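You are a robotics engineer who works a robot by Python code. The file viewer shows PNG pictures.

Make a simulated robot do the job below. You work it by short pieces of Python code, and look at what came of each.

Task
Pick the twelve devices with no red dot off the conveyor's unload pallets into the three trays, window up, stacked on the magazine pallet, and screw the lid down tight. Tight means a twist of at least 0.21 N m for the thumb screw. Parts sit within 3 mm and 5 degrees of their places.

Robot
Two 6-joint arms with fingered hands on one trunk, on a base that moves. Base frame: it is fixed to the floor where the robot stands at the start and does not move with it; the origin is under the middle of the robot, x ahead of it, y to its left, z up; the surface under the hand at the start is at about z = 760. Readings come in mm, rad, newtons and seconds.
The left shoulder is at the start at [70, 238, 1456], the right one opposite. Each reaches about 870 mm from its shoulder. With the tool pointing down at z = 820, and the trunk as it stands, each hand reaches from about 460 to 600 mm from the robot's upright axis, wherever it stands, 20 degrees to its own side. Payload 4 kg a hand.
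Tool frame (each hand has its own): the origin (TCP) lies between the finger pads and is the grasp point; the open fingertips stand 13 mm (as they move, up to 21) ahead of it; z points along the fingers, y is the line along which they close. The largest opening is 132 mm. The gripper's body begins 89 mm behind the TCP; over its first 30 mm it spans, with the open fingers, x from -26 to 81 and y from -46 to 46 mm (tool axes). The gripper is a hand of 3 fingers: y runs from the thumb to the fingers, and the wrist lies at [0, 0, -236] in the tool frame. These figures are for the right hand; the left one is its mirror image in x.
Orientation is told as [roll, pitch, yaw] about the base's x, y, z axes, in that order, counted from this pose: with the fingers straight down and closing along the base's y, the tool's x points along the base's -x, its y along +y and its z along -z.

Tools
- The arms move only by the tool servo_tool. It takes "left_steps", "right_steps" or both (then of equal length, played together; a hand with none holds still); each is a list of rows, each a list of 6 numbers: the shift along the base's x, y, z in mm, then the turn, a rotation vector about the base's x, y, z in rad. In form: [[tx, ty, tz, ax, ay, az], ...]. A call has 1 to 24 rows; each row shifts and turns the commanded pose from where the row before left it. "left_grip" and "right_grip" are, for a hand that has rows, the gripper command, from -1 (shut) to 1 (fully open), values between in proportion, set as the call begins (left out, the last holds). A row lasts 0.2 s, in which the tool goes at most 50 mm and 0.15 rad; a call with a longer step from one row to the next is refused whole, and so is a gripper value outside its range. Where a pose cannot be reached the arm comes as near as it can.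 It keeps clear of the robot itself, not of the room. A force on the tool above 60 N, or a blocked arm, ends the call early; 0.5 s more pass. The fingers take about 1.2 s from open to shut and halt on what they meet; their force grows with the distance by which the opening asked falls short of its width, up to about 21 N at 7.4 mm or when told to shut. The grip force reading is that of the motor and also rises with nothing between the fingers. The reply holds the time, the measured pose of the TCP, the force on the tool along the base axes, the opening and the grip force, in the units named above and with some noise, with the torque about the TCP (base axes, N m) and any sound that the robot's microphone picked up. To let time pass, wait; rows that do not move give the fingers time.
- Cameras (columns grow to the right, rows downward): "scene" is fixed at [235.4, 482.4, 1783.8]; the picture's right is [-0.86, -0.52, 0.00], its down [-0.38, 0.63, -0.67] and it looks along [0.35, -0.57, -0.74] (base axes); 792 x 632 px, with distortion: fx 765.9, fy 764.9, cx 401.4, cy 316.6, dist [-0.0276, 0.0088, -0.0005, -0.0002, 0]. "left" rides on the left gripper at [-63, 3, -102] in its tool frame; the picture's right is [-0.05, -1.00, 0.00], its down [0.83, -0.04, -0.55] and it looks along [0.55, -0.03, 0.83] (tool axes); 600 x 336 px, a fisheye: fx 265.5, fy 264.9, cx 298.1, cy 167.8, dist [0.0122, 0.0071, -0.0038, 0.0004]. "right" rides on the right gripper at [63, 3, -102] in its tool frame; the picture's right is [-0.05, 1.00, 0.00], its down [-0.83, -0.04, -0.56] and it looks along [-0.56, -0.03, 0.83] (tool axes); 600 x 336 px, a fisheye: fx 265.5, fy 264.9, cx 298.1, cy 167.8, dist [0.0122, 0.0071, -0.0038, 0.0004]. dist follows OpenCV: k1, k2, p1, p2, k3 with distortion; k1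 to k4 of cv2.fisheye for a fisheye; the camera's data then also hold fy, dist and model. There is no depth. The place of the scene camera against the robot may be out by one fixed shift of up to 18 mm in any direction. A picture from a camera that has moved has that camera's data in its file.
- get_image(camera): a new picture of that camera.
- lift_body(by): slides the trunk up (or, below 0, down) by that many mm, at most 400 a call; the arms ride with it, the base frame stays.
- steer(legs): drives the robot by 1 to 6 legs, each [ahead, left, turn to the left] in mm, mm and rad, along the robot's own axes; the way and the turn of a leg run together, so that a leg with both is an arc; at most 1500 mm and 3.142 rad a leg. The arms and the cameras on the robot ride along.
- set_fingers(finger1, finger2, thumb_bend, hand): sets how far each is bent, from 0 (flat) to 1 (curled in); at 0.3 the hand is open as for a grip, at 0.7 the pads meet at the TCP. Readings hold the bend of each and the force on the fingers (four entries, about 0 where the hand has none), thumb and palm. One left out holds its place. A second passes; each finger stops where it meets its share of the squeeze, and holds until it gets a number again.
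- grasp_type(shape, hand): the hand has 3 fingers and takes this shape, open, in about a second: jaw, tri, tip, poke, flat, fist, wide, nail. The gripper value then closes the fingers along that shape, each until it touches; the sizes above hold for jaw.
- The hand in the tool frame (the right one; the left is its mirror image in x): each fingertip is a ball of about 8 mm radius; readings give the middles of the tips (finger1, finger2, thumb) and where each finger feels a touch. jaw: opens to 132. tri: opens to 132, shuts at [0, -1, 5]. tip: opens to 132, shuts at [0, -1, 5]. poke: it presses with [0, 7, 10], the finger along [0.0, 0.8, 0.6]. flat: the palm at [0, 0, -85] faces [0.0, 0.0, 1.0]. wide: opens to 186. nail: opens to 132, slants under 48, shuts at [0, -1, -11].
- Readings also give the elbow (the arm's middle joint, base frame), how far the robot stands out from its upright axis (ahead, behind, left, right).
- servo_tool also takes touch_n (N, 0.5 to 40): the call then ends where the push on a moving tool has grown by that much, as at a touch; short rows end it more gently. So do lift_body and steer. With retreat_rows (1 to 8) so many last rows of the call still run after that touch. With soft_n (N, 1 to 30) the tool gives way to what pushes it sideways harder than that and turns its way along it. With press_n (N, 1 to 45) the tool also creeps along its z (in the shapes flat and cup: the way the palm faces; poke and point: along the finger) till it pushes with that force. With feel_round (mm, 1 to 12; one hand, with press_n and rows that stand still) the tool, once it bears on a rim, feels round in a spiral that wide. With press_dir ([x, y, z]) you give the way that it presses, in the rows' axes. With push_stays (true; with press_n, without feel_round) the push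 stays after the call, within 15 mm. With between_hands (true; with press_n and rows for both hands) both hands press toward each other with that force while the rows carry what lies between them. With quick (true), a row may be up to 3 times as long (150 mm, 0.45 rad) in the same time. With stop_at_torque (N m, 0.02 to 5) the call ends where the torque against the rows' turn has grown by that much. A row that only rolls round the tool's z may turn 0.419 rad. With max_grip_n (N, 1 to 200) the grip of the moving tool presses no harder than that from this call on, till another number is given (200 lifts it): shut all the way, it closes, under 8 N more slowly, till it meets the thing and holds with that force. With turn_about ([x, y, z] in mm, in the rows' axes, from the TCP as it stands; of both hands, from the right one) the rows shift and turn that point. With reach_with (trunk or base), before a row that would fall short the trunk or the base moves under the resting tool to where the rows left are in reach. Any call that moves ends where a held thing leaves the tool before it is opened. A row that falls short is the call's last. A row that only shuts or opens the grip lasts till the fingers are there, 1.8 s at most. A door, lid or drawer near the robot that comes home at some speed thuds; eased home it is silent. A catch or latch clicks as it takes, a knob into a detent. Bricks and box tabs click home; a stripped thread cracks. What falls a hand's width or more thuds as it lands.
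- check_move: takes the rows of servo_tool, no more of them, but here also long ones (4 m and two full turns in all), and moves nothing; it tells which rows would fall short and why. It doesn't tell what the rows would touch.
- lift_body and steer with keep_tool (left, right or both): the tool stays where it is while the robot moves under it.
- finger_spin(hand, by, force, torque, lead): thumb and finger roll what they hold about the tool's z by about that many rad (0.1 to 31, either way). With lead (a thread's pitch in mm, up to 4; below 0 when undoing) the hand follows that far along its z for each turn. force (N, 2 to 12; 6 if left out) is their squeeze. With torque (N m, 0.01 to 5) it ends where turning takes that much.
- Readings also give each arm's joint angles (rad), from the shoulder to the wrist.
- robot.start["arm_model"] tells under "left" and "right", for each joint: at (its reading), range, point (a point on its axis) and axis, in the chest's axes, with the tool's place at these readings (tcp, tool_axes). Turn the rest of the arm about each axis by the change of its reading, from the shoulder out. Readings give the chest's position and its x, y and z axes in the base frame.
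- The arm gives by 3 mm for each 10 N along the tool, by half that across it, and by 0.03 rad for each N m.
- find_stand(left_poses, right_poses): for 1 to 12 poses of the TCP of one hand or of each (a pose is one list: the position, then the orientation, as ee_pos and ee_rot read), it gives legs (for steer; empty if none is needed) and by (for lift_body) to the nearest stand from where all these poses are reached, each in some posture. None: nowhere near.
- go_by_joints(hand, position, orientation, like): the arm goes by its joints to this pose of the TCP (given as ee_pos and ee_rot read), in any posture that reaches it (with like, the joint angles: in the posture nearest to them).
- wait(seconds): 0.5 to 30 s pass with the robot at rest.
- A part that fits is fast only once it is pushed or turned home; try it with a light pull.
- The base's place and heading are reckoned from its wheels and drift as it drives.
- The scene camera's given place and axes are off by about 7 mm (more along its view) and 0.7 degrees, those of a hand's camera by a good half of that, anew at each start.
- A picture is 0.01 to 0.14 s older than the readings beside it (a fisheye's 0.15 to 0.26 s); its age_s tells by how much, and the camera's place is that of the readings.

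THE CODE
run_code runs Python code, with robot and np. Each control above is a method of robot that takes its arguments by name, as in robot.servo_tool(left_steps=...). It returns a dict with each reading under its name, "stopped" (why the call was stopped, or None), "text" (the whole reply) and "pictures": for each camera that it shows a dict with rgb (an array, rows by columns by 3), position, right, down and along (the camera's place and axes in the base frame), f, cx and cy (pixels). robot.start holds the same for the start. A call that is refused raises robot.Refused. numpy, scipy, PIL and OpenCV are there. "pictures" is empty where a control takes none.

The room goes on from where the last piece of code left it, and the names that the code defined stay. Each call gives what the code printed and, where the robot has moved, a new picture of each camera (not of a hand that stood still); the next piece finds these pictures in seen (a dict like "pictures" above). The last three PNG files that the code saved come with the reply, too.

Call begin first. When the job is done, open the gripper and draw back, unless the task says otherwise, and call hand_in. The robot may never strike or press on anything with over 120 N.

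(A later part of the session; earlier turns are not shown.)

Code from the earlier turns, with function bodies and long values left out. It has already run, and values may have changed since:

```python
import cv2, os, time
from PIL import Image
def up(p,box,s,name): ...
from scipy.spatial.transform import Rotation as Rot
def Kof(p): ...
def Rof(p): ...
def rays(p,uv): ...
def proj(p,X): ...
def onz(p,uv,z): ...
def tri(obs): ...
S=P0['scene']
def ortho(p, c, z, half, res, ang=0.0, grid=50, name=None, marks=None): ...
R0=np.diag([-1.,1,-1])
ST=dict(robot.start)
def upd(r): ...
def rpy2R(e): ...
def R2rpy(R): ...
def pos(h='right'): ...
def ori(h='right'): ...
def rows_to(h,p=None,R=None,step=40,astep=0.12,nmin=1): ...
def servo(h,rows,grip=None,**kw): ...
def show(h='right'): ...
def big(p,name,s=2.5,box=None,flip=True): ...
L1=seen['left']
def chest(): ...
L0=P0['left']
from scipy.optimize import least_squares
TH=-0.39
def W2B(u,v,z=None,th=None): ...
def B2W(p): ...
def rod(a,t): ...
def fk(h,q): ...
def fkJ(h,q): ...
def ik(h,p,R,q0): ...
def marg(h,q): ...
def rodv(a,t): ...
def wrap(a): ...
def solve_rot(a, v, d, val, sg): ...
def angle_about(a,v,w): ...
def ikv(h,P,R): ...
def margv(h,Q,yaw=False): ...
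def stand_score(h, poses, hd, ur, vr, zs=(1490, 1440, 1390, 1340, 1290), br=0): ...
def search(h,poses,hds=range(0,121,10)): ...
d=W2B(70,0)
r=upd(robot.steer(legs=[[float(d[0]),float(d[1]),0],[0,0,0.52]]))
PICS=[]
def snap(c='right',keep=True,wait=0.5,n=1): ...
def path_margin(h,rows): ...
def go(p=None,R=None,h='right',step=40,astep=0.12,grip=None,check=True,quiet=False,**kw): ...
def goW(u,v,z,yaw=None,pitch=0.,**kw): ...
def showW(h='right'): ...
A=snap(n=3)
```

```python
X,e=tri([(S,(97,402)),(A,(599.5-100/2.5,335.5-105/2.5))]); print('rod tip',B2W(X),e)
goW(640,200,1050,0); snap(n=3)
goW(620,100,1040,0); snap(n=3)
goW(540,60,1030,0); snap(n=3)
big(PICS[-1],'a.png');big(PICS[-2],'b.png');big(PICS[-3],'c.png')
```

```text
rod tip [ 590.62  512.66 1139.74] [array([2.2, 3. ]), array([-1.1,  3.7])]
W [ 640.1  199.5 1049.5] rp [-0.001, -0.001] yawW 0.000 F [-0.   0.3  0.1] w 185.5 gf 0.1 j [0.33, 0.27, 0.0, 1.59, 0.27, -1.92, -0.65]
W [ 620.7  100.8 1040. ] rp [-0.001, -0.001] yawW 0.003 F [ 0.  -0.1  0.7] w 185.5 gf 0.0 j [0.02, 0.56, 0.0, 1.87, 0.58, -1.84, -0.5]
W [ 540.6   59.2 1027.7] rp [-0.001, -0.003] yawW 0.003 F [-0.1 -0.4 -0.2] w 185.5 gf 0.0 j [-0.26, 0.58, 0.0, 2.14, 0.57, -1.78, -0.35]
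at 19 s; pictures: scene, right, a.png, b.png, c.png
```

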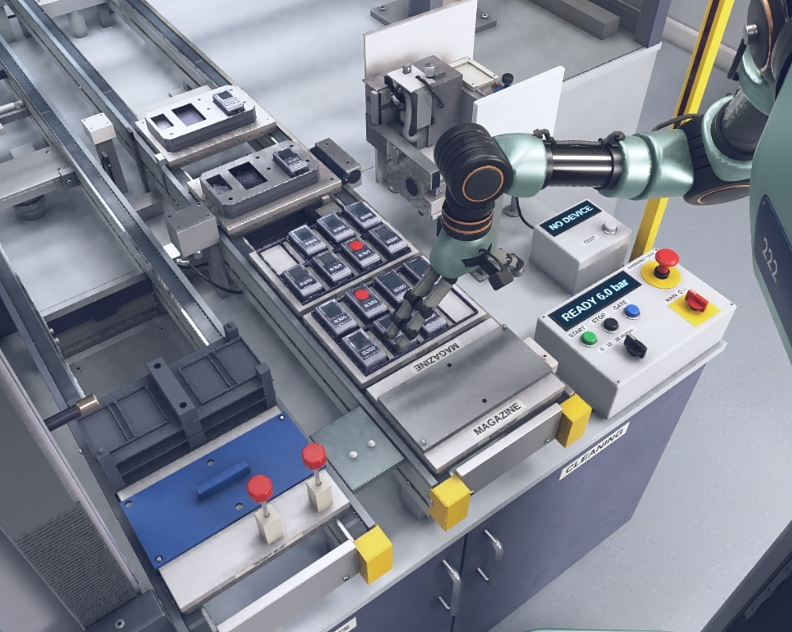

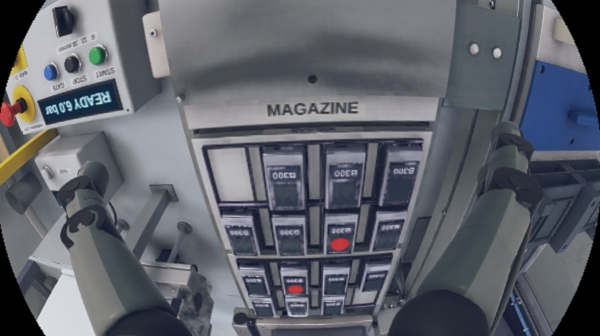

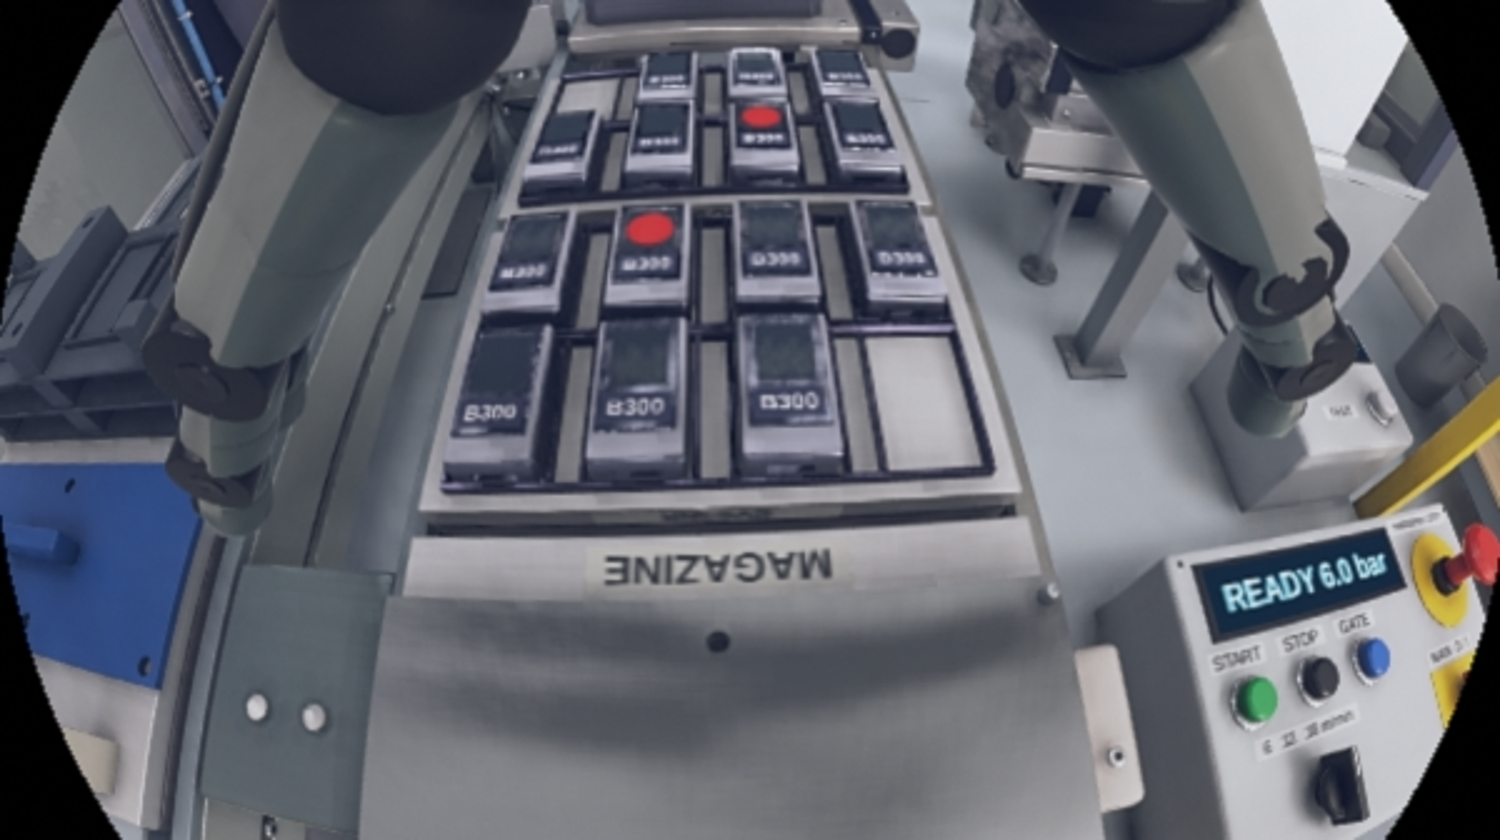

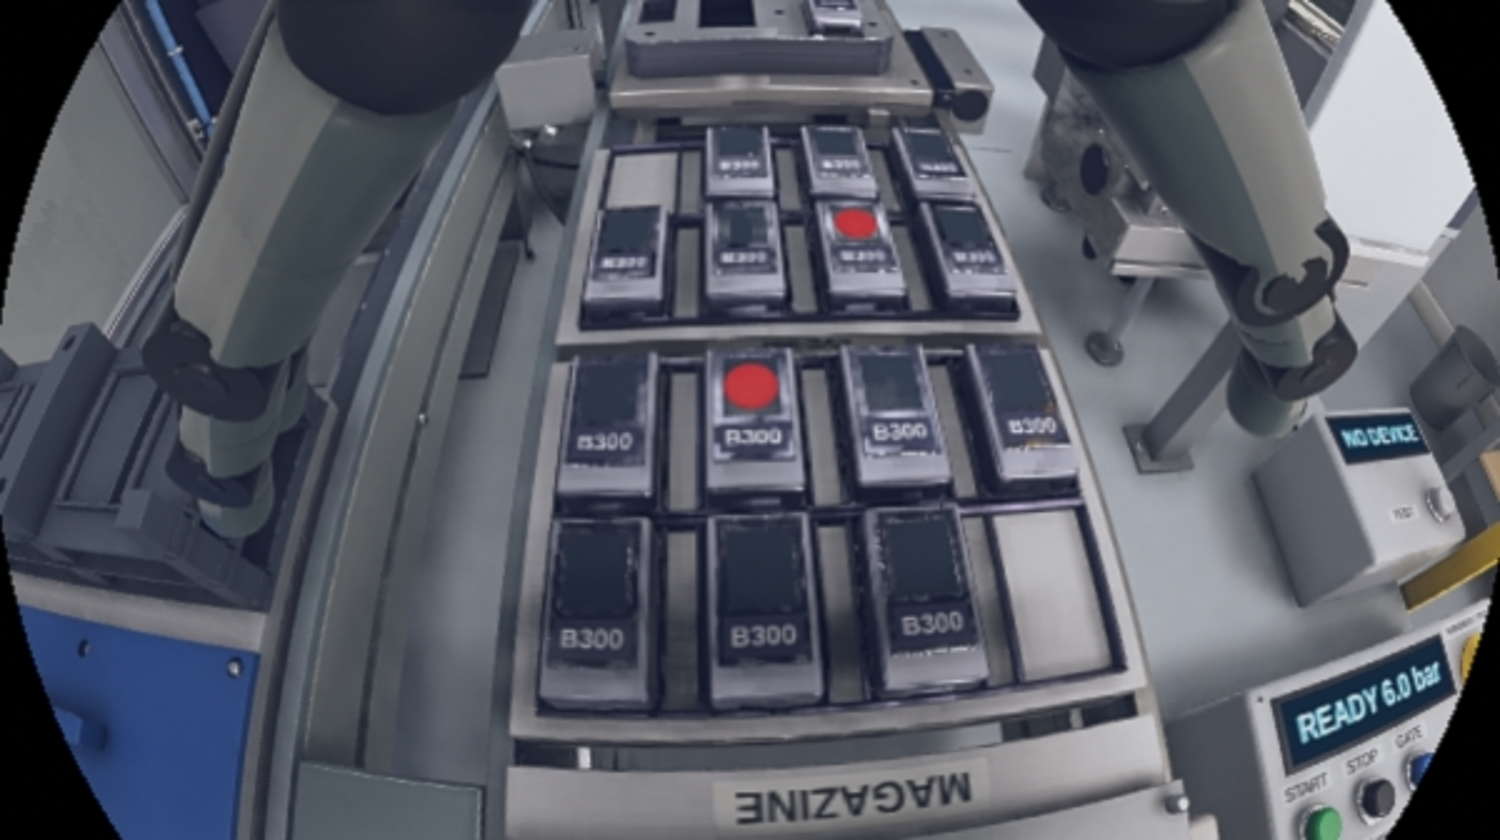

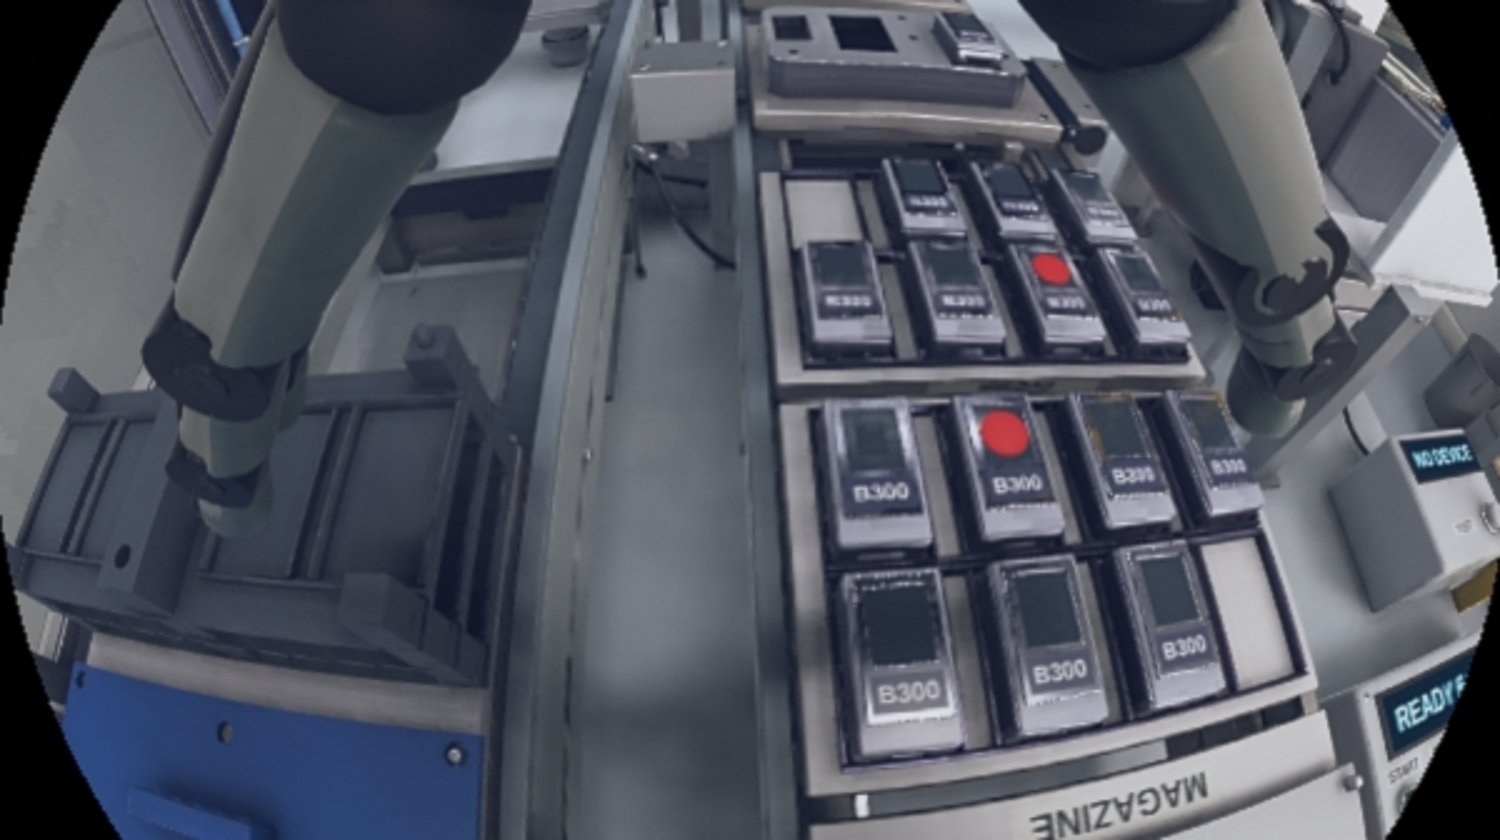

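```python
for u,v,z,y in [(520,60,990,0),(540,60,990,-0.8),(560,60,990,-1.57),(600,60,990,-2.3),(640,60,990,-3.0),(660,80,1000,-1.57),(690,90,990,0),(620,90,990,0.8),(560,70,990,1.57),(600,70,1000,2.2),(540,80,1020,0.8)]:
    goW(u,v,z,y); snap(n=3)
def sheet(ids,name,cols=3):
    ims=[PICS[i]['rgb'] for i in ids]
    while len(ims)%cols: ims.append(ims[0]*0)
    Image.fromarray(np.vstack([np.hstack(ims[i:i+cols]) for i in range(0,len(ims),cols)])).save(name)
sheet(range(4,15),'a.png')
```

```text
W [518.9  61.5 988.4] rp [-0.001, 0.0] yawW -0.008 F [ 0.  -0.1 -0.2] w 185.6 gf 0.0 j [-0.3, 0.43, 0.0, 2.08, 0.41, -1.74, -0.45]
W [540.8  61.4 990.9] rp [0.003, -0.005] yawW -0.802 F [ 0.7 -0.3 -0.2] w 185.6 gf 0.1 j [-0.27, 0.49, 0.0, 2.04, 0.47, -1.71, 0.36]
W [560.6  61.  990.1] rp [0.003, 0.0] yawW -1.572 F [-0.4 -0.1 -0.5] w 185.6 gf 0.1 j [-0.24, 0.54, 0.0, 1.99, 0.52, -1.7, 1.12]
W [600.3  58.8 991.6] rp [-0.003, 0.006] yawW -2.302 F [ 0.5 -0.3 -0.2] w 185.6 gf 0.0 j [-0.17, 0.62, 0.0, 1.88, 0.61, -1.65, 1.82]
W [639.6  60.  987.6] rp [-0.002, -0.004] yawW -3.005 F [ 0.3 -0.5 -0.4] w 185.6 gf 0.0 j [-0.08, 0.64, 0.0, 1.75, 0.65, -1.63, 2.45]
W [ 658.9   80.9 1001. ] rp [0.002, 0.001] yawW -1.567 F [ 0.   0.  -0.4] w 185.6 gf 0.1 j [0.02, 0.6, 0.0, 1.69, 0.61, -1.69, 0.98]
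W [691.5  90.6 990.2] rp [0.0, 0.002] yawW 0.004 F [-0.8  0.1 -0.6] w 185.6 gf 0.1 j [0.13, 0.57, 0.0, 1.52, 0.57, -1.66, -0.69]
W [617.5  89.6 991. ] rp [0.002, -0.002] yawW 0.796 F [-0.5  0.8 -0.1] w 185.6 gf 0.1 j [-0.04, 0.52, 0.0, 1.78, 0.53, -1.71, -1.36]
W [560.7  69.9 987.5] rp [-0.002, -0.001] yawW 1.572 F [ 0.3  0.7 -0.5] w 185.6 gf 0.0 j [-0.21, 0.5, 0.0, 1.96, 0.49, -1.71, -2.05]
W [ 600.9   71.2 1000.6] rp [0.005, 0.003] yawW 2.207 F [0.2 1.3 0.3] w 185.6 gf 0.0 j [-0.12, 0.58, 0.0, 1.88, 0.58, -1.72, -2.7]
W [ 538.9   81.4 1022.2] rp [-0.007, -0.001] yawW 0.797 F [-0.3 -0.1  1.2] w 185.6 gf 0.0 j [-0.19, 0.45, 0.0, 2.09, 0.45, -1.84, -1.23]
at 48 s; pictures: scene, right, a.png
```

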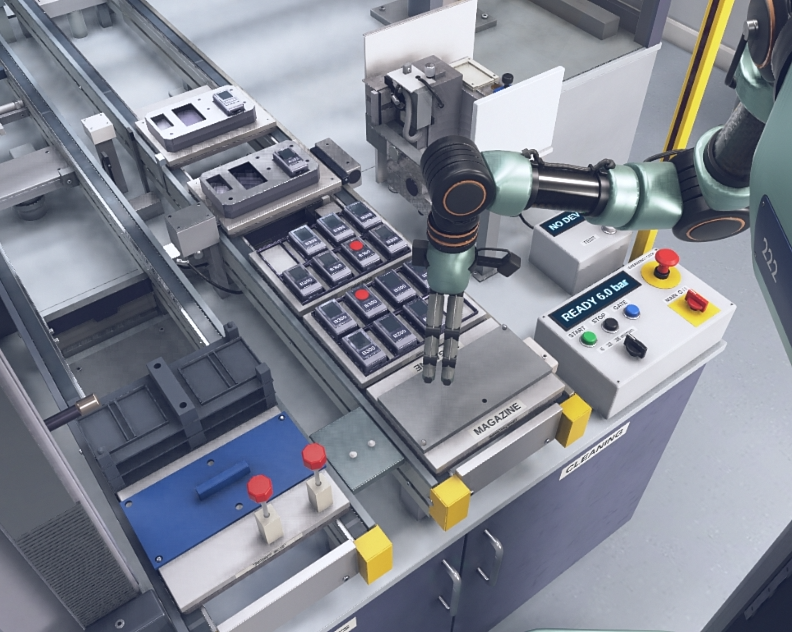

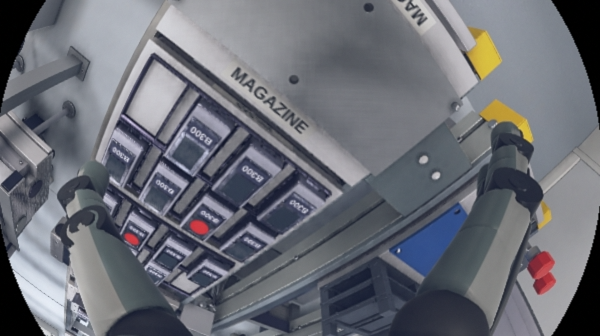

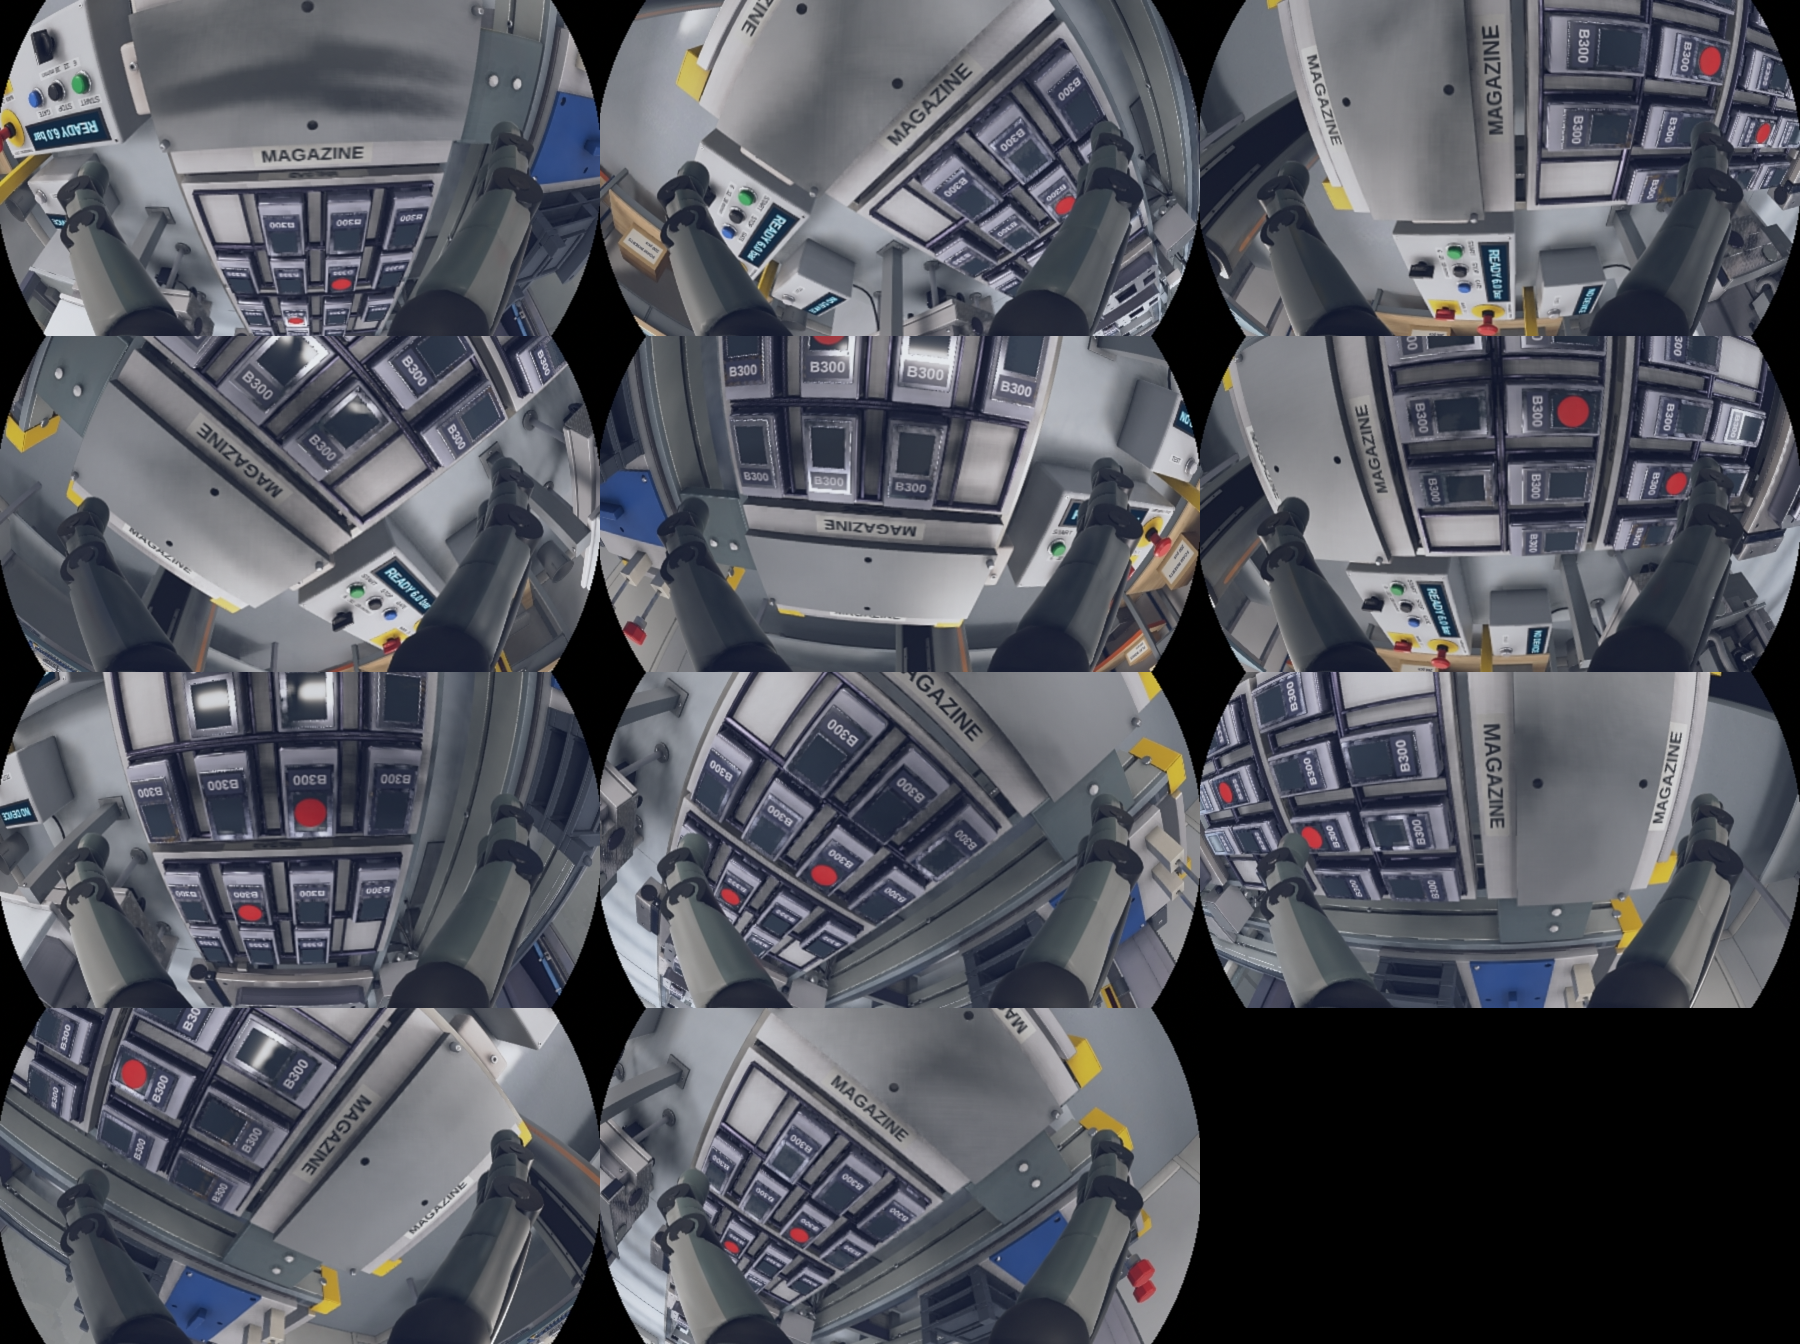

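```python
from scipy import ndimage as ndi
p=PICS[4]; CT0=p['R'].T@(p['position']-p['tcp']); CR0=p['R'].T@Rof(p)
cts=np.array([q['R'].T@(q['position']-q['tcp']) for q in PICS]); print(cts.mean(0),cts.std(0))
CT0=cts.mean(0); CR0=Rot.from_matrix(np.array([q['R'].T@Rof(q) for q in PICS])).mean().as_matrix()
CAL=dict(t=CT0.copy(),R=CR0.copy())
def cal(p,c=None):
    c=c or CAL
    q=dict(p); R=p['R']@c['R']; q['position']=p['tcp']+p['R']@c['t']; q['right'],q['down'],q['along']=R.T
    if 'f' in c: q['f']=p['f']*c['f']; q['fy']=p['fy']*c['f']
    return q
def blob(p,X,kind,rad,search=10,res=.4):
    half=rad+search
    uv=proj(p,X)
    if not(4<uv[0]<596 and 4<uv[1]<332): return None
    im=ortho(p,X,X[2],half,res).astype(float); n=im.shape[0]
    if kind=='dark': g=-im.mean(2)
    elif kind=='bright': g=im.mean(2)
    elif kind=='red': g=im[...,0]-im[...,1]
    elif kind=='green': g=im[...,1]-im[...,0]
    elif kind=='blue': g=im[...,2]-im[...,0]
    r=rad/res; k=int(r*1.6)+1; yy,xx=np.mgrid[-k:k+1,-k:k+1]; rr=np.hypot(xx,yy)
    a=(rr<=r*.85)*1.;b=((rr>r*1.15)&(rr<r*1.6))*1.
    sc=cv2.filter2D(g,-1,a/a.sum()-b/b.sum(),borderType=cv2.BORDER_REPLICATE)
    Y,Xx=np.mgrid[:n,:n]; sc[np.hypot(Y-n/2,Xx-n/2)>search/res]=-1e9
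    i,j=np.unravel_index(sc.argmax(),sc.shape); s=sc[i,j]
    for it in range(3):
        d=np.hypot(Y-i,Xx-j); hi=np.median(g[d<r*.6]); lo=np.median(g[(d>r*1.3)&(d<r*1.7)])
        w=np.clip((g-lo)/(hi-lo+1e-9)*2-.5,0,1)*(d<r*1.35)
        if w.sum()==0: return None
        i=(w*Y).sum()/w.sum(); j=(w*Xx).sum()/w.sum()
    area=w.sum()*res*res
    P=np.array([X[0]+half-(i+.5)*res,X[1]+half-(j+.5)*res,X[2]])
    return proj(p,P),s,np.sqrt(area/np.pi),P
def sp(i,x,y): return (cal(PICS[i]),(x%600,y%336))
LM={}
LM['h1']=(tri([sp(4,312,125),sp(8,867,558),sp(12,1538,783),sp(6,1448,90)])[0],'dark',3.2)
LM['h2']=(tri([sp(4,307,7),sp(8,867,608),sp(12,1643,783),sp(6,1346,102)])[0],'dark',3.2)
LM['r1']=(tri([sp(4,342,284),sp(9,1573,411),sp(10,310,813),sp(13,134,1075)])[0],'red',10)
LM['r2']=(tri([sp(4,296,321),sp(9,1676,484),sp(10,250,912),sp(12,1226,791)])[0],'red',10)
LM['b1']=(tri([sp(4,494,81),sp(7,79,389),sp(12,1556,912),sp(8,734,546)])[0],'bright',4)
LM['b2']=(tri([sp(4,518,84),sp(7,59,373),sp(12,1554,929),sp(8,714,543)])[0],'bright',4)
LM['g']=(tri([sp(4,81,83),sp(6,1456,250),sp(8,1057,550)])[0],'green',8)
for k,v in LM.items(): print(k,B2W(v[0]))
OBS=[]
for i in range(1,15):
    s=''
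    for k,(X,kind,rad) in LM.items():
        b=blob(cal(PICS[i]),X,kind,rad,search=8)
        if b is None: continue
        ok=b[1]>25 and .8<b[2]/rad<1.25
        s+=' %s:%.0f/%.1f/%.1f%s'%(k,b[1],b[2],np.linalg.norm(b[3]-X),'' if ok else 'X')
        if ok: OBS.append((i,k,b[0]))
    print(i,s)
```

```text
[  63.17    3.02 -101.76] [1.22 0.8  0.69]
h1 [531.56  74.29 923.32]
h2 [452.99  74.58 924.19]
r1 [711.01  99.18 937.64]
r2 [808.86  41.8  935.9 ]
b1 [504.04 232.78 900.32]
b2 [503.7  262.36 901.51]
g [ 485.56 -179.74  851.73]
1  r1:132/10.5/5.3 r2:122/10.5/4.6 g:4/5.7/10.4X
2  r1:131/10.6/2.6 r2:126/10.5/1.2
3  h1:45/3.5/5.5 r1:132/10.6/3.7 r2:117/10.6/3.0 b1:73/4.9/5.8 b2:83/5.0/6.0 g:40/9.3/9.4
4  h1:78/3.6/4.3 h2:44/3.7/4.2 r1:124/10.8/3.1 r2:100/10.2/3.7 b1:70/4.9/3.7 b2:78/5.0/3.9X g:41/9.4/8.7
5  h1:60/3.6/2.4 h2:82/3.6/2.4 r1:132/10.4/1.7 r2:0/7.5/10.3X g:43/9.5/7.9
6  h1:57/3.6/3.5 h2:87/3.5/3.5 r1:132/10.6/4.2 r2:121/10.8/5.3 g:37/9.6/6.2
7  h1:80/3.5/5.7 h2:97/3.4/5.8 b1:67/4.9/6.3 b2:71/4.9/4.9 g:28/9.8/6.9
8  h1:92/3.3/4.4 h2:81/3.1/4.5 b1:59/4.9/3.8 b2:74/4.5/1.7 g:33/9.8/3.7
9  h1:100/3.4/6.4 h2:92/3.3/5.0 r1:116/10.5/4.9 r2:128/10.7/5.0 g:29/9.5/6.3
10  r1:111/10.4/2.4 r2:131/10.8/1.3
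11  r1:133/10.7/3.8 r2:126/10.9/4.1 b1:65/4.9/4.6 b2:11/4.6/10.4X
12  h1:42/3.6/3.8 h2:69/3.5/3.4 r1:139/10.2/4.2 r2:130/10.7/3.9 b1:61/4.9/1.9 b2:58/4.9/2.6
13  h1:77/3.5/2.9 h2:88/3.3/2.9 r1:137/10.3/4.8 b1:65/4.6/1.5 b2:59/4.7/2.8
14  h1:47/3.8/4.6 h2:49/3.5/4.5 r1:130/10.6/3.9 r2:116/10.7/3.9 b1:64/5.0/3.9 b2:70/4.9/4.1
at 48 s; pictures: none, as the robot has not moved
```

```python
for i in range(4):
    r=robot.get_image(camera='right'); p=r['pictures']['right']; print(r.get('right_ee_pos'),r.get('right_ee_rot'),p['position'],np.round(p['along'],4).tolist(),p['age_s'],r['time_s'] if 'time_s' in r else None)
print(r['text'])
for i in range(4):
    r=robot.wait(seconds=.5); print(r['right_ee_pos'],r['right_ee_rot'],r['right_ft_force'],r['right_joint angles'])
for q in PICS: print(q['id'],q['R'].T@(q['position']-q['tcp']),Rot.from_matrix(q['R'].T@Rof(q)@CR0.T).as_rotvec()*1000)
```

```text
None None [ 470.  -150.9 1123. ] [0.5238, 0.1888, -0.8306] 0.176 None
None None [ 470.  -150.9 1123. ] [0.5238, 0.1888, -0.8306] 0.176 None
None None [ 470.  -150.9 1123. ] [0.5238, 0.1888, -0.8306] 0.176 None
None None [ 470.  -150.9 1123. ] [0.5238, 0.1888, -0.8306] 0.176 None
taken
[529.5, -129.9, 1022.2] [-0.007, -0.001, 0.409] [0.1, -0.2, 1.1] [-0.194, 0.45, 0.0, 2.089, 0.452, -1.845, -1.236]
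[529.5, -129.9, 1022.2] [-0.007, -0.001, 0.409] [-0.2, 0.9, 0.4] [-0.194, 0.45, 0.0, 2.089, 0.452, -1.845, -1.236]
[529.4, -129.9, 1022.2] [-0.007, -0.001, 0.409] [-0.2, 0.3, -0.2] [-0.194, 0.45, 0.0, 2.089, 0.452, -1.845, -1.236]
[529.4, -129.9, 1022.2] [-0.007, -0.001, 0.409] [0.2, 1.3, 0.7] [-0.194, 0.45, 0.0, 2.089, 0.452, -1.845, -1.236]
0 [  61.41    3.52 -102.59] [ 1.24 -0.03 -0.58]
1 [  63.65    2.51 -101.57] [-0.9  -0.59  1.4 ]
2 [  63.8     2.77 -101.04] [-1.35  0.56  1.83]
3 [  64.96    4.03 -101.34] [-1.54 -0.2   1.4 ]
4 [  63.6     3.32 -103.1 ] [ 0.97 -2.84 -0.43]
5 [  63.13    1.5  -102.41] [-1.48 -0.42 -1.32]
6 [  62.01    2.57 -101.12] [ 0.15 -0.5   0.16]
7 [  64.28    2.14 -101.32] [ 0.76  1.14 -0.76]
8 [  62.69    1.89 -101.65] [-1.36 -0.97 -1.14]
9 [  63.53    2.48 -101.63] [ 2.37 -1.63  1.91]
10 [  65.93    3.28 -101.87] [1.6  0.07 0.4 ]
11 [  62.2     3.74 -101.06] [-0.97  1.24  0.31]
12 [  62.01    3.6  -102.96] [-0.11  2.68 -2.39]
13 [  61.71    4.39 -101.99] [ 0.57  2.13 -1.08]
14 [  62.7     3.52 -100.79] [ 0.06 -0.63  0.27]
at 51 s; pictures: scene
```

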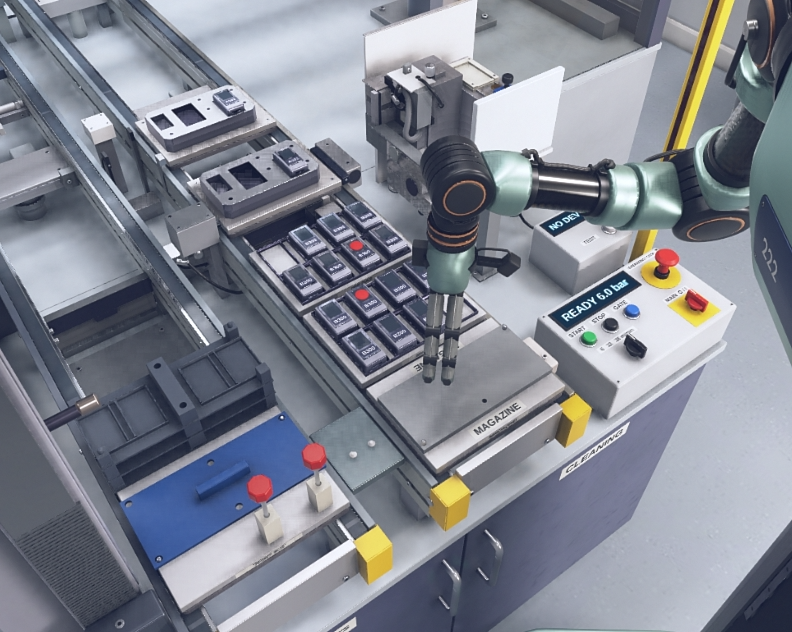

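```python
OBS=[]
for i in range(1,15):
    for k,(X,kind,rad) in LM.items():
        if k=='g': continue
        rad={'dark':3.5,'red':10.5,'bright':4.9}[kind]
        b=blob(cal(PICS[i]),X,kind,rad,search=8)
        if b is not None and b[1]>25 and .85<b[2]/rad<1.15: OBS.append((i,k,b[0]))
keys=[k for k in LM if k!='g']
def camB(p,x):
    q=dict(p); R=Rof(p); q['position']=p['position']+R@x[:3]; R=R@Rot.from_rotvec(x[3:6]/1000).as_matrix(); q['right'],q['down'],q['along']=R.T; return q
def camA(p,x): return camB(cal(p,dict(t=CT0,R=CR0)),x)
for nm,cf in (('tcp',camA),('cam',camB)):
    def res(x):
        cs={i:cf(PICS[i],x) for i in set(o[0] for o in OBS)}
        return np.concatenate([proj(cs[i],x[6+3*keys.index(k):9+3*keys.index(k)])-uv for i,k,uv in OBS]+[x[:3]/5*.5,x[3:6]/10*.5])
    s=least_squares(res,np.r_[np.zeros(6),np.concatenate([LM[k][0] for k in keys])],loss='soft_l1')
    print(nm,'rms',np.sqrt(np.mean(s.fun[:-6]**2)),s.x[:6]); print(B2W(s.x[6:].reshape(-1,3)))
    cov=np.linalg.inv(s.jac.T@s.jac)*np.mean(s.fun**2); print('sd',np.sqrt(np.diag(cov))[:9])
    globals()['sol_'+nm]=s
```

```text
tcp rms 0.6074491115037747 [ 3.88  1.14  4.34  2.3  -0.44 -5.04]
[[532.66  73.57 925.98]
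 [455.99  73.75 925.76]
 [710.84 100.42 936.43]
 [807.02  45.7  936.18]
 [503.23 227.17 903.08]
 [503.36 256.38 903.13]]
sd [0.34 3.51 5.27 1.47 1.52 1.53 0.2  0.18 6.31]
cam rms 0.6045886485631059 [ 3.61  5.28 -2.61  0.04  0.83 -7.63]
[[532.13  73.6  935.33]
 [456.    73.45 935.36]
 [708.45 100.62 946.43]
 [803.07  47.   946.8 ]
 [502.43 227.52 911.56]
 [502.4  256.6  911.83]]
sd [0.32 3.48 5.24 1.55 1.44 1.48 0.21 0.19 6.25]
at 51 s; pictures: none, as the robot has not moved
```

```python
def camC(p,x):
    a=cal(p,dict(t=CT0,R=CR0)); q=dict(p); q['position']=(a['position']+p['position'])/2
    R=Rot.from_matrix(np.array([Rof(a),Rof(p)])).mean().as_matrix(); q['right'],q['down'],q['along']=R.T; return camB(q,x)
cf=camC
s=least_squares(res,np.r_[np.zeros(6),np.concatenate([LM[k][0] for k in keys])],loss='soft_l1')
print('avg rms',np.sqrt(np.mean(s.fun[:-6]**2)),s.x[:6]); print(B2W(s.x[6:].reshape(-1,3)))
goW(500,74,985,0)
TIPS={}
for sh in ('jaw','tip','nail','tri'):
    upd(robot.grasp_type(shape=sh,hand='right'))
    for g in (-0.2,-0.45,-0.7,-1):
        servo('right',[[0]*6],grip=g); p=snap(wait=.5); p['tips']=ST['right_fingertips']
        print(sh,g,p['id'],ST['right_width'],ST['right_fingertips'],ST['right_bend'],ST['right_grip_force'])
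sheet(range(15,31),'a.png',4)
```

```text
avg rms 0.4750894867096134 [ 3.73  3.17  1.01  1.3   0.18 -6.26]
[[532.4   73.58 930.61]
 [456.08  73.61 930.54]
 [709.68 100.5  941.32]
 [804.94  46.35 941.44]
 [502.84 227.31 907.22]
 [502.9  256.43 907.38]]
W [501.4  73.7 985.2] rp [0.005, -0.001] yawW -0.001 F [ 0.7 -0.1  0.5] w 185.6 gf 0.1 j [-0.3, 0.32, 0.0, 2.1, 0.31, -1.76, -0.5]
jaw -0.2 15 51.7 [[11.7, 33.5, 5.2], [-12.2, 33.9, 5.0], [-0.3, -35.6, 4.2]] [0.54, 0.54, 0.54] 0.0
jaw -0.45 16 36.4 [[12.6, 26.1, 4.6], [-11.5, 26.1, 4.8], [-0.1, -27.0, 4.2]] [0.59, 0.59, 0.59] 0.0
jaw -0.7 17 18.8 [[12.4, 18.5, 5.4], [-12.3, 18.4, 5.9], [-0.5, -19.1, 3.8]] [0.64, 0.64, 0.64] 0.0
jaw -1 18 0.0 [[11.9, 2.1, 4.9], [-12.2, 1.9, 3.5], [-0.2, -2.6, 2.3]] [0.73, 0.73, 0.71] 21.0
tip -0.2 19 52.4 [[13.0, 33.6, 5.0], [-11.8, 33.6, 4.8], [-0.1, -35.3, 4.1]] [0.54, 0.54, 0.54] 0.0
tip -0.45 20 35.4 [[11.6, 25.9, 5.6], [-12.5, 26.0, 5.3], [-0.1, -27.8, 3.8]] [0.59, 0.59, 0.59] 0.0
tip -0.7 21 19.5 [[11.9, 18.4, 5.2], [-11.6, 18.2, 5.3], [0.6, -19.2, 5.5]] [0.64, 0.64, 0.64] 0.0
tip -1 22 0.0 [[11.8, 4.0, 3.8], [-11.9, 3.2, 4.6], [0.0, -0.9, 1.9]] [0.72, 0.72, 0.7] 21.3
nail -0.2 23 52.8 [[12.0, 34.1, -8.8], [-12.0, 34.1, -8.3], [-0.4, -35.7, -7.9]] [0.57, 0.57, 0.42] 0.2
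nail -0.45 24 36.6 [[12.9, 25.9, -11.1], [-12.0, 26.1, -10.5], [0.0, -27.2, -11.7]] [0.64, 0.64, 0.47] 0.1
nail -0.7 25 19.4 [[12.3, 18.3, -11.1], [-11.8, 18.0, -11.2], [0.2, -19.0, -12.9]] [0.7, 0.7, 0.53] 0.0
nail -1 26 0.1 [[11.9, 0.8, -13.5], [-12.6, 0.1, -12.8], [0.2, -4.2, -13.8]] [0.78, 0.78, 0.89] 21.0
tri -0.2 27 52.4 [[11.9, 34.4, 4.7], [-12.2, 33.1, 4.2], [0.1, -35.1, 3.8]] [0.54, 0.54, 0.54] 0.1
tri -0.45 28 36.4 [[12.1, 25.5, 4.6], [-12.2, 25.8, 5.0], [-0.3, -27.7, 3.9]] [0.59, 0.59, 0.59] 0.1
tri -0.7 29 20.7 [[12.3, 18.2, 4.9], [-12.1, 18.1, 5.4], [0.1, -19.2, 4.3]] [0.64, 0.64, 0.64] 0.1
tri -1 30 0.0 [[12.3, 3.3, 3.9], [-12.0, 1.7, 4.4], [0.3, -0.9, 1.9]] [0.72, 0.72, 0.7] 20.9
at 89 s; pictures: scene, right
```

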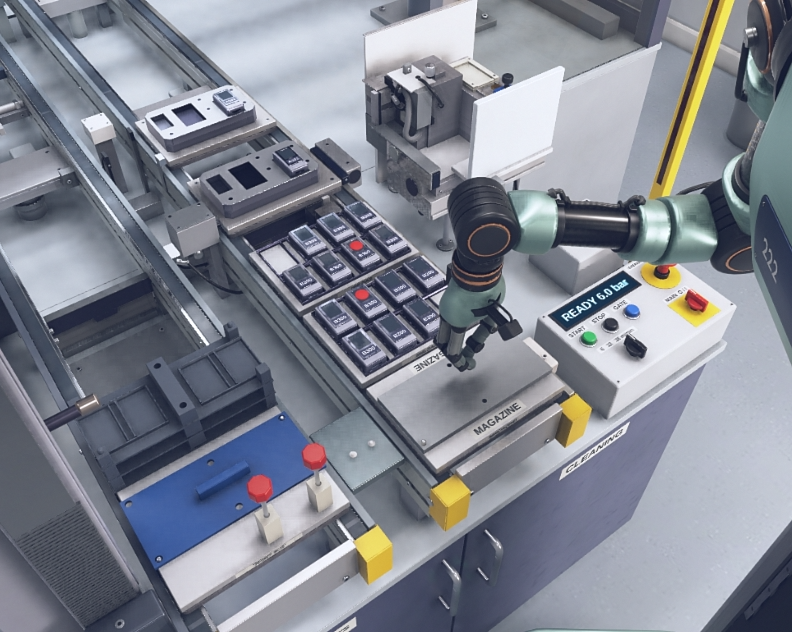

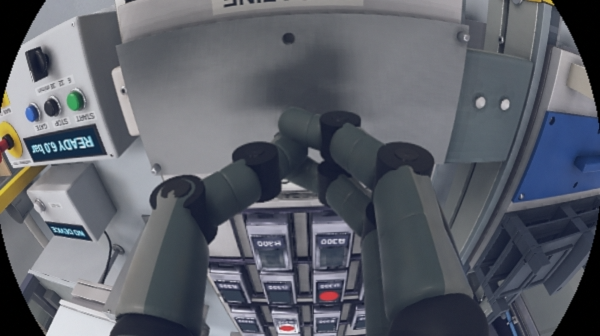

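```python
ims=[PICS[i]['rgb'][60:336,120:480] for i in range(15,31)]
Image.fromarray(np.vstack([np.hstack(ims[i:i+4]) for i in range(0,16,4)])).save('a.png')
upd(robot.grasp_type(shape='jaw',hand='right')); servo('right',[[0]*6],grip=-0.45)
goW(495,74,962,0)
for k in range(2):
    r=servo('right',[[0,0,-1.5,0,0,0]]*24,touch_n=2); showW(); print(ST['right_fingertips'],ST['right_finger forces'])
    p=snap(); showW()
    servo('right',[[0,0,6,0,0,0]]); showW()
print(r['text'])
```

```text
W [494.7  73.2 962.2] rp [-0.004, 0.003] yawW -0.001 F [-0.4  0.3 -0.6] w 36.6 gf 0.1 j [-0.31, 0.26, 0.0, 2.04, 0.25, -1.71, -0.54]
STOPPED: stopped in row 13 (right hand): the force on the tool changed by as much as was asked; the commanded pose now lies on the row's line, as far along as the tool got
W [496.   75.2 946.8] rp [-0.004, 0.003] yawW -0.001 F [-0.6  0.1  0.5] w 36.8 gf 0.1 j [-0.31, 0.25, 0.0, 1.99, 0.24, -1.67, -0.56]
[[12.0, 26.0, 4.8], [-12.0, 26.6, 5.3], [0.0, -28.4, 4.3]] [0.1, 0.1, 0.0, 0.1, 0.0, 0.1]
W [495.8  75.  946.8] rp [-0.004, 0.003] yawW -0.001 F [0.2 0.1 0. ] w 36.8 gf 0.0 j [-0.31, 0.25, 0.0, 1.99, 0.24, -1.67, -0.56]
W [495.8  74.4 952.9] rp [-0.004, 0.003] yawW -0.001 F [-0.2  0.6 -0.5] w 36.8 gf 0.2 j [-0.31, 0.26, 0.0, 2.0, 0.24, -1.68, -0.55]
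STOPPED: stopped in row 7 (right hand): the force on the tool changed by as much as was asked; the commanded pose now lies on the row's line, as far along as the tool got
W [495.3  73.9 947. ] rp [-0.004, 0.003] yawW -0.001 F [ 1.  -0.   0.6] w 36.7 gf 0.1 j [-0.31, 0.25, 0.0, 1.99, 0.24, -1.67, -0.56]
[[12.0, 26.0, 4.8], [-12.0, 26.6, 5.3], [0.0, -28.4, 4.3]] [0.1, 0.0, 0.1, 0.0, 0.0, 0.0]
W [495.2  73.7 947.1] rp [-0.004, 0.003] yawW -0.001 F [-0.7 -0.7 -0.2] w 36.7 gf 0.1 j [-0.31, 0.25, 0.0, 1.99, 0.24, -1.67, -0.56]
W [495.6  74.6 951.8] rp [-0.004, 0.003] yawW -0.001 F [ 0.9 -0.1 -0.8] w 36.7 gf 0.0 j [-0.31, 0.26, 0.0, 2.01, 0.25, -1.68, -0.55]
time_s: 101.1
left_ee_pos: [185.4, 559.4, 1182.4]
left_ee_rot: [0.004, 0.021, -2.838]
left_ft_force: [0.1, 0.4, -0.9]
left_torque: [0.0, -0.01, 0.02]
left_width: 131.9
left_grip_force: 0.1
left_shape: jaw
left_bend: [0.3, 0.3, 0.3]
left_finger forces: [0.1, 0.1, 0.0, 0.1, 0.1, 0.0]
left_fingertips: [[-11.6, 73.8, 4.8], [12.0, 74.0, 4.8], [0.0, -74.5, 3.7]]
left_joint angles: [-0.208, 1.567, 0.0, 2.016, 1.475, -1.361, -1.335]
left_elbow: [-128.7, 507.2, 1480.6]
right_ee_pos: [486.2, -120.0, 947.0]
right_ee_rot: [-0.004, 0.003, -0.391]
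right_ft_force: [0.9, -0.4, 0.6]
right_torque: [-0.01, 0.02, 0.0]
right_width: 36.7
right_grip_force: 0.1
right_shape: jaw
right_bend: [0.59, 0.59, 0.59]
right_finger forces: [0.1, 0.0, 0.1, 0.0, 0.0, 0.0]
right_fingertips: [[12.0, 26.0, 4.8], [-12.0, 26.6, 5.3], [0.0, -28.4, 4.3]]
right_joint angles: [-0.312, 0.25, 0.0, 1.988, 0.239, -1.669, -0.559]
right_elbow: [224.2, -298.1, 1182.4]
right joints allow a turn about the tool's z of: [3.491, -2.443]
trunk travel left (down, up): [-934.0, 6.0]
robot x, y, heading: [65.5, -25.1, 0.522]
stands out: [443.0, 256.0, 623.0, 375.0]
chest position: [66.0, -24.1, 1487.3]
chest axes: [[0.8678, 0.4969, -0.0015], [-0.4969, 0.8678, -0.0007], [0.0009, 0.0014, 1.0]]
stopped in row 7 (right hand): the force on the tool changed by as much as was asked; the commanded pose now lies on the row's line, as far along as the tool got
at 102 s; pictures: scene, right, a.png
```

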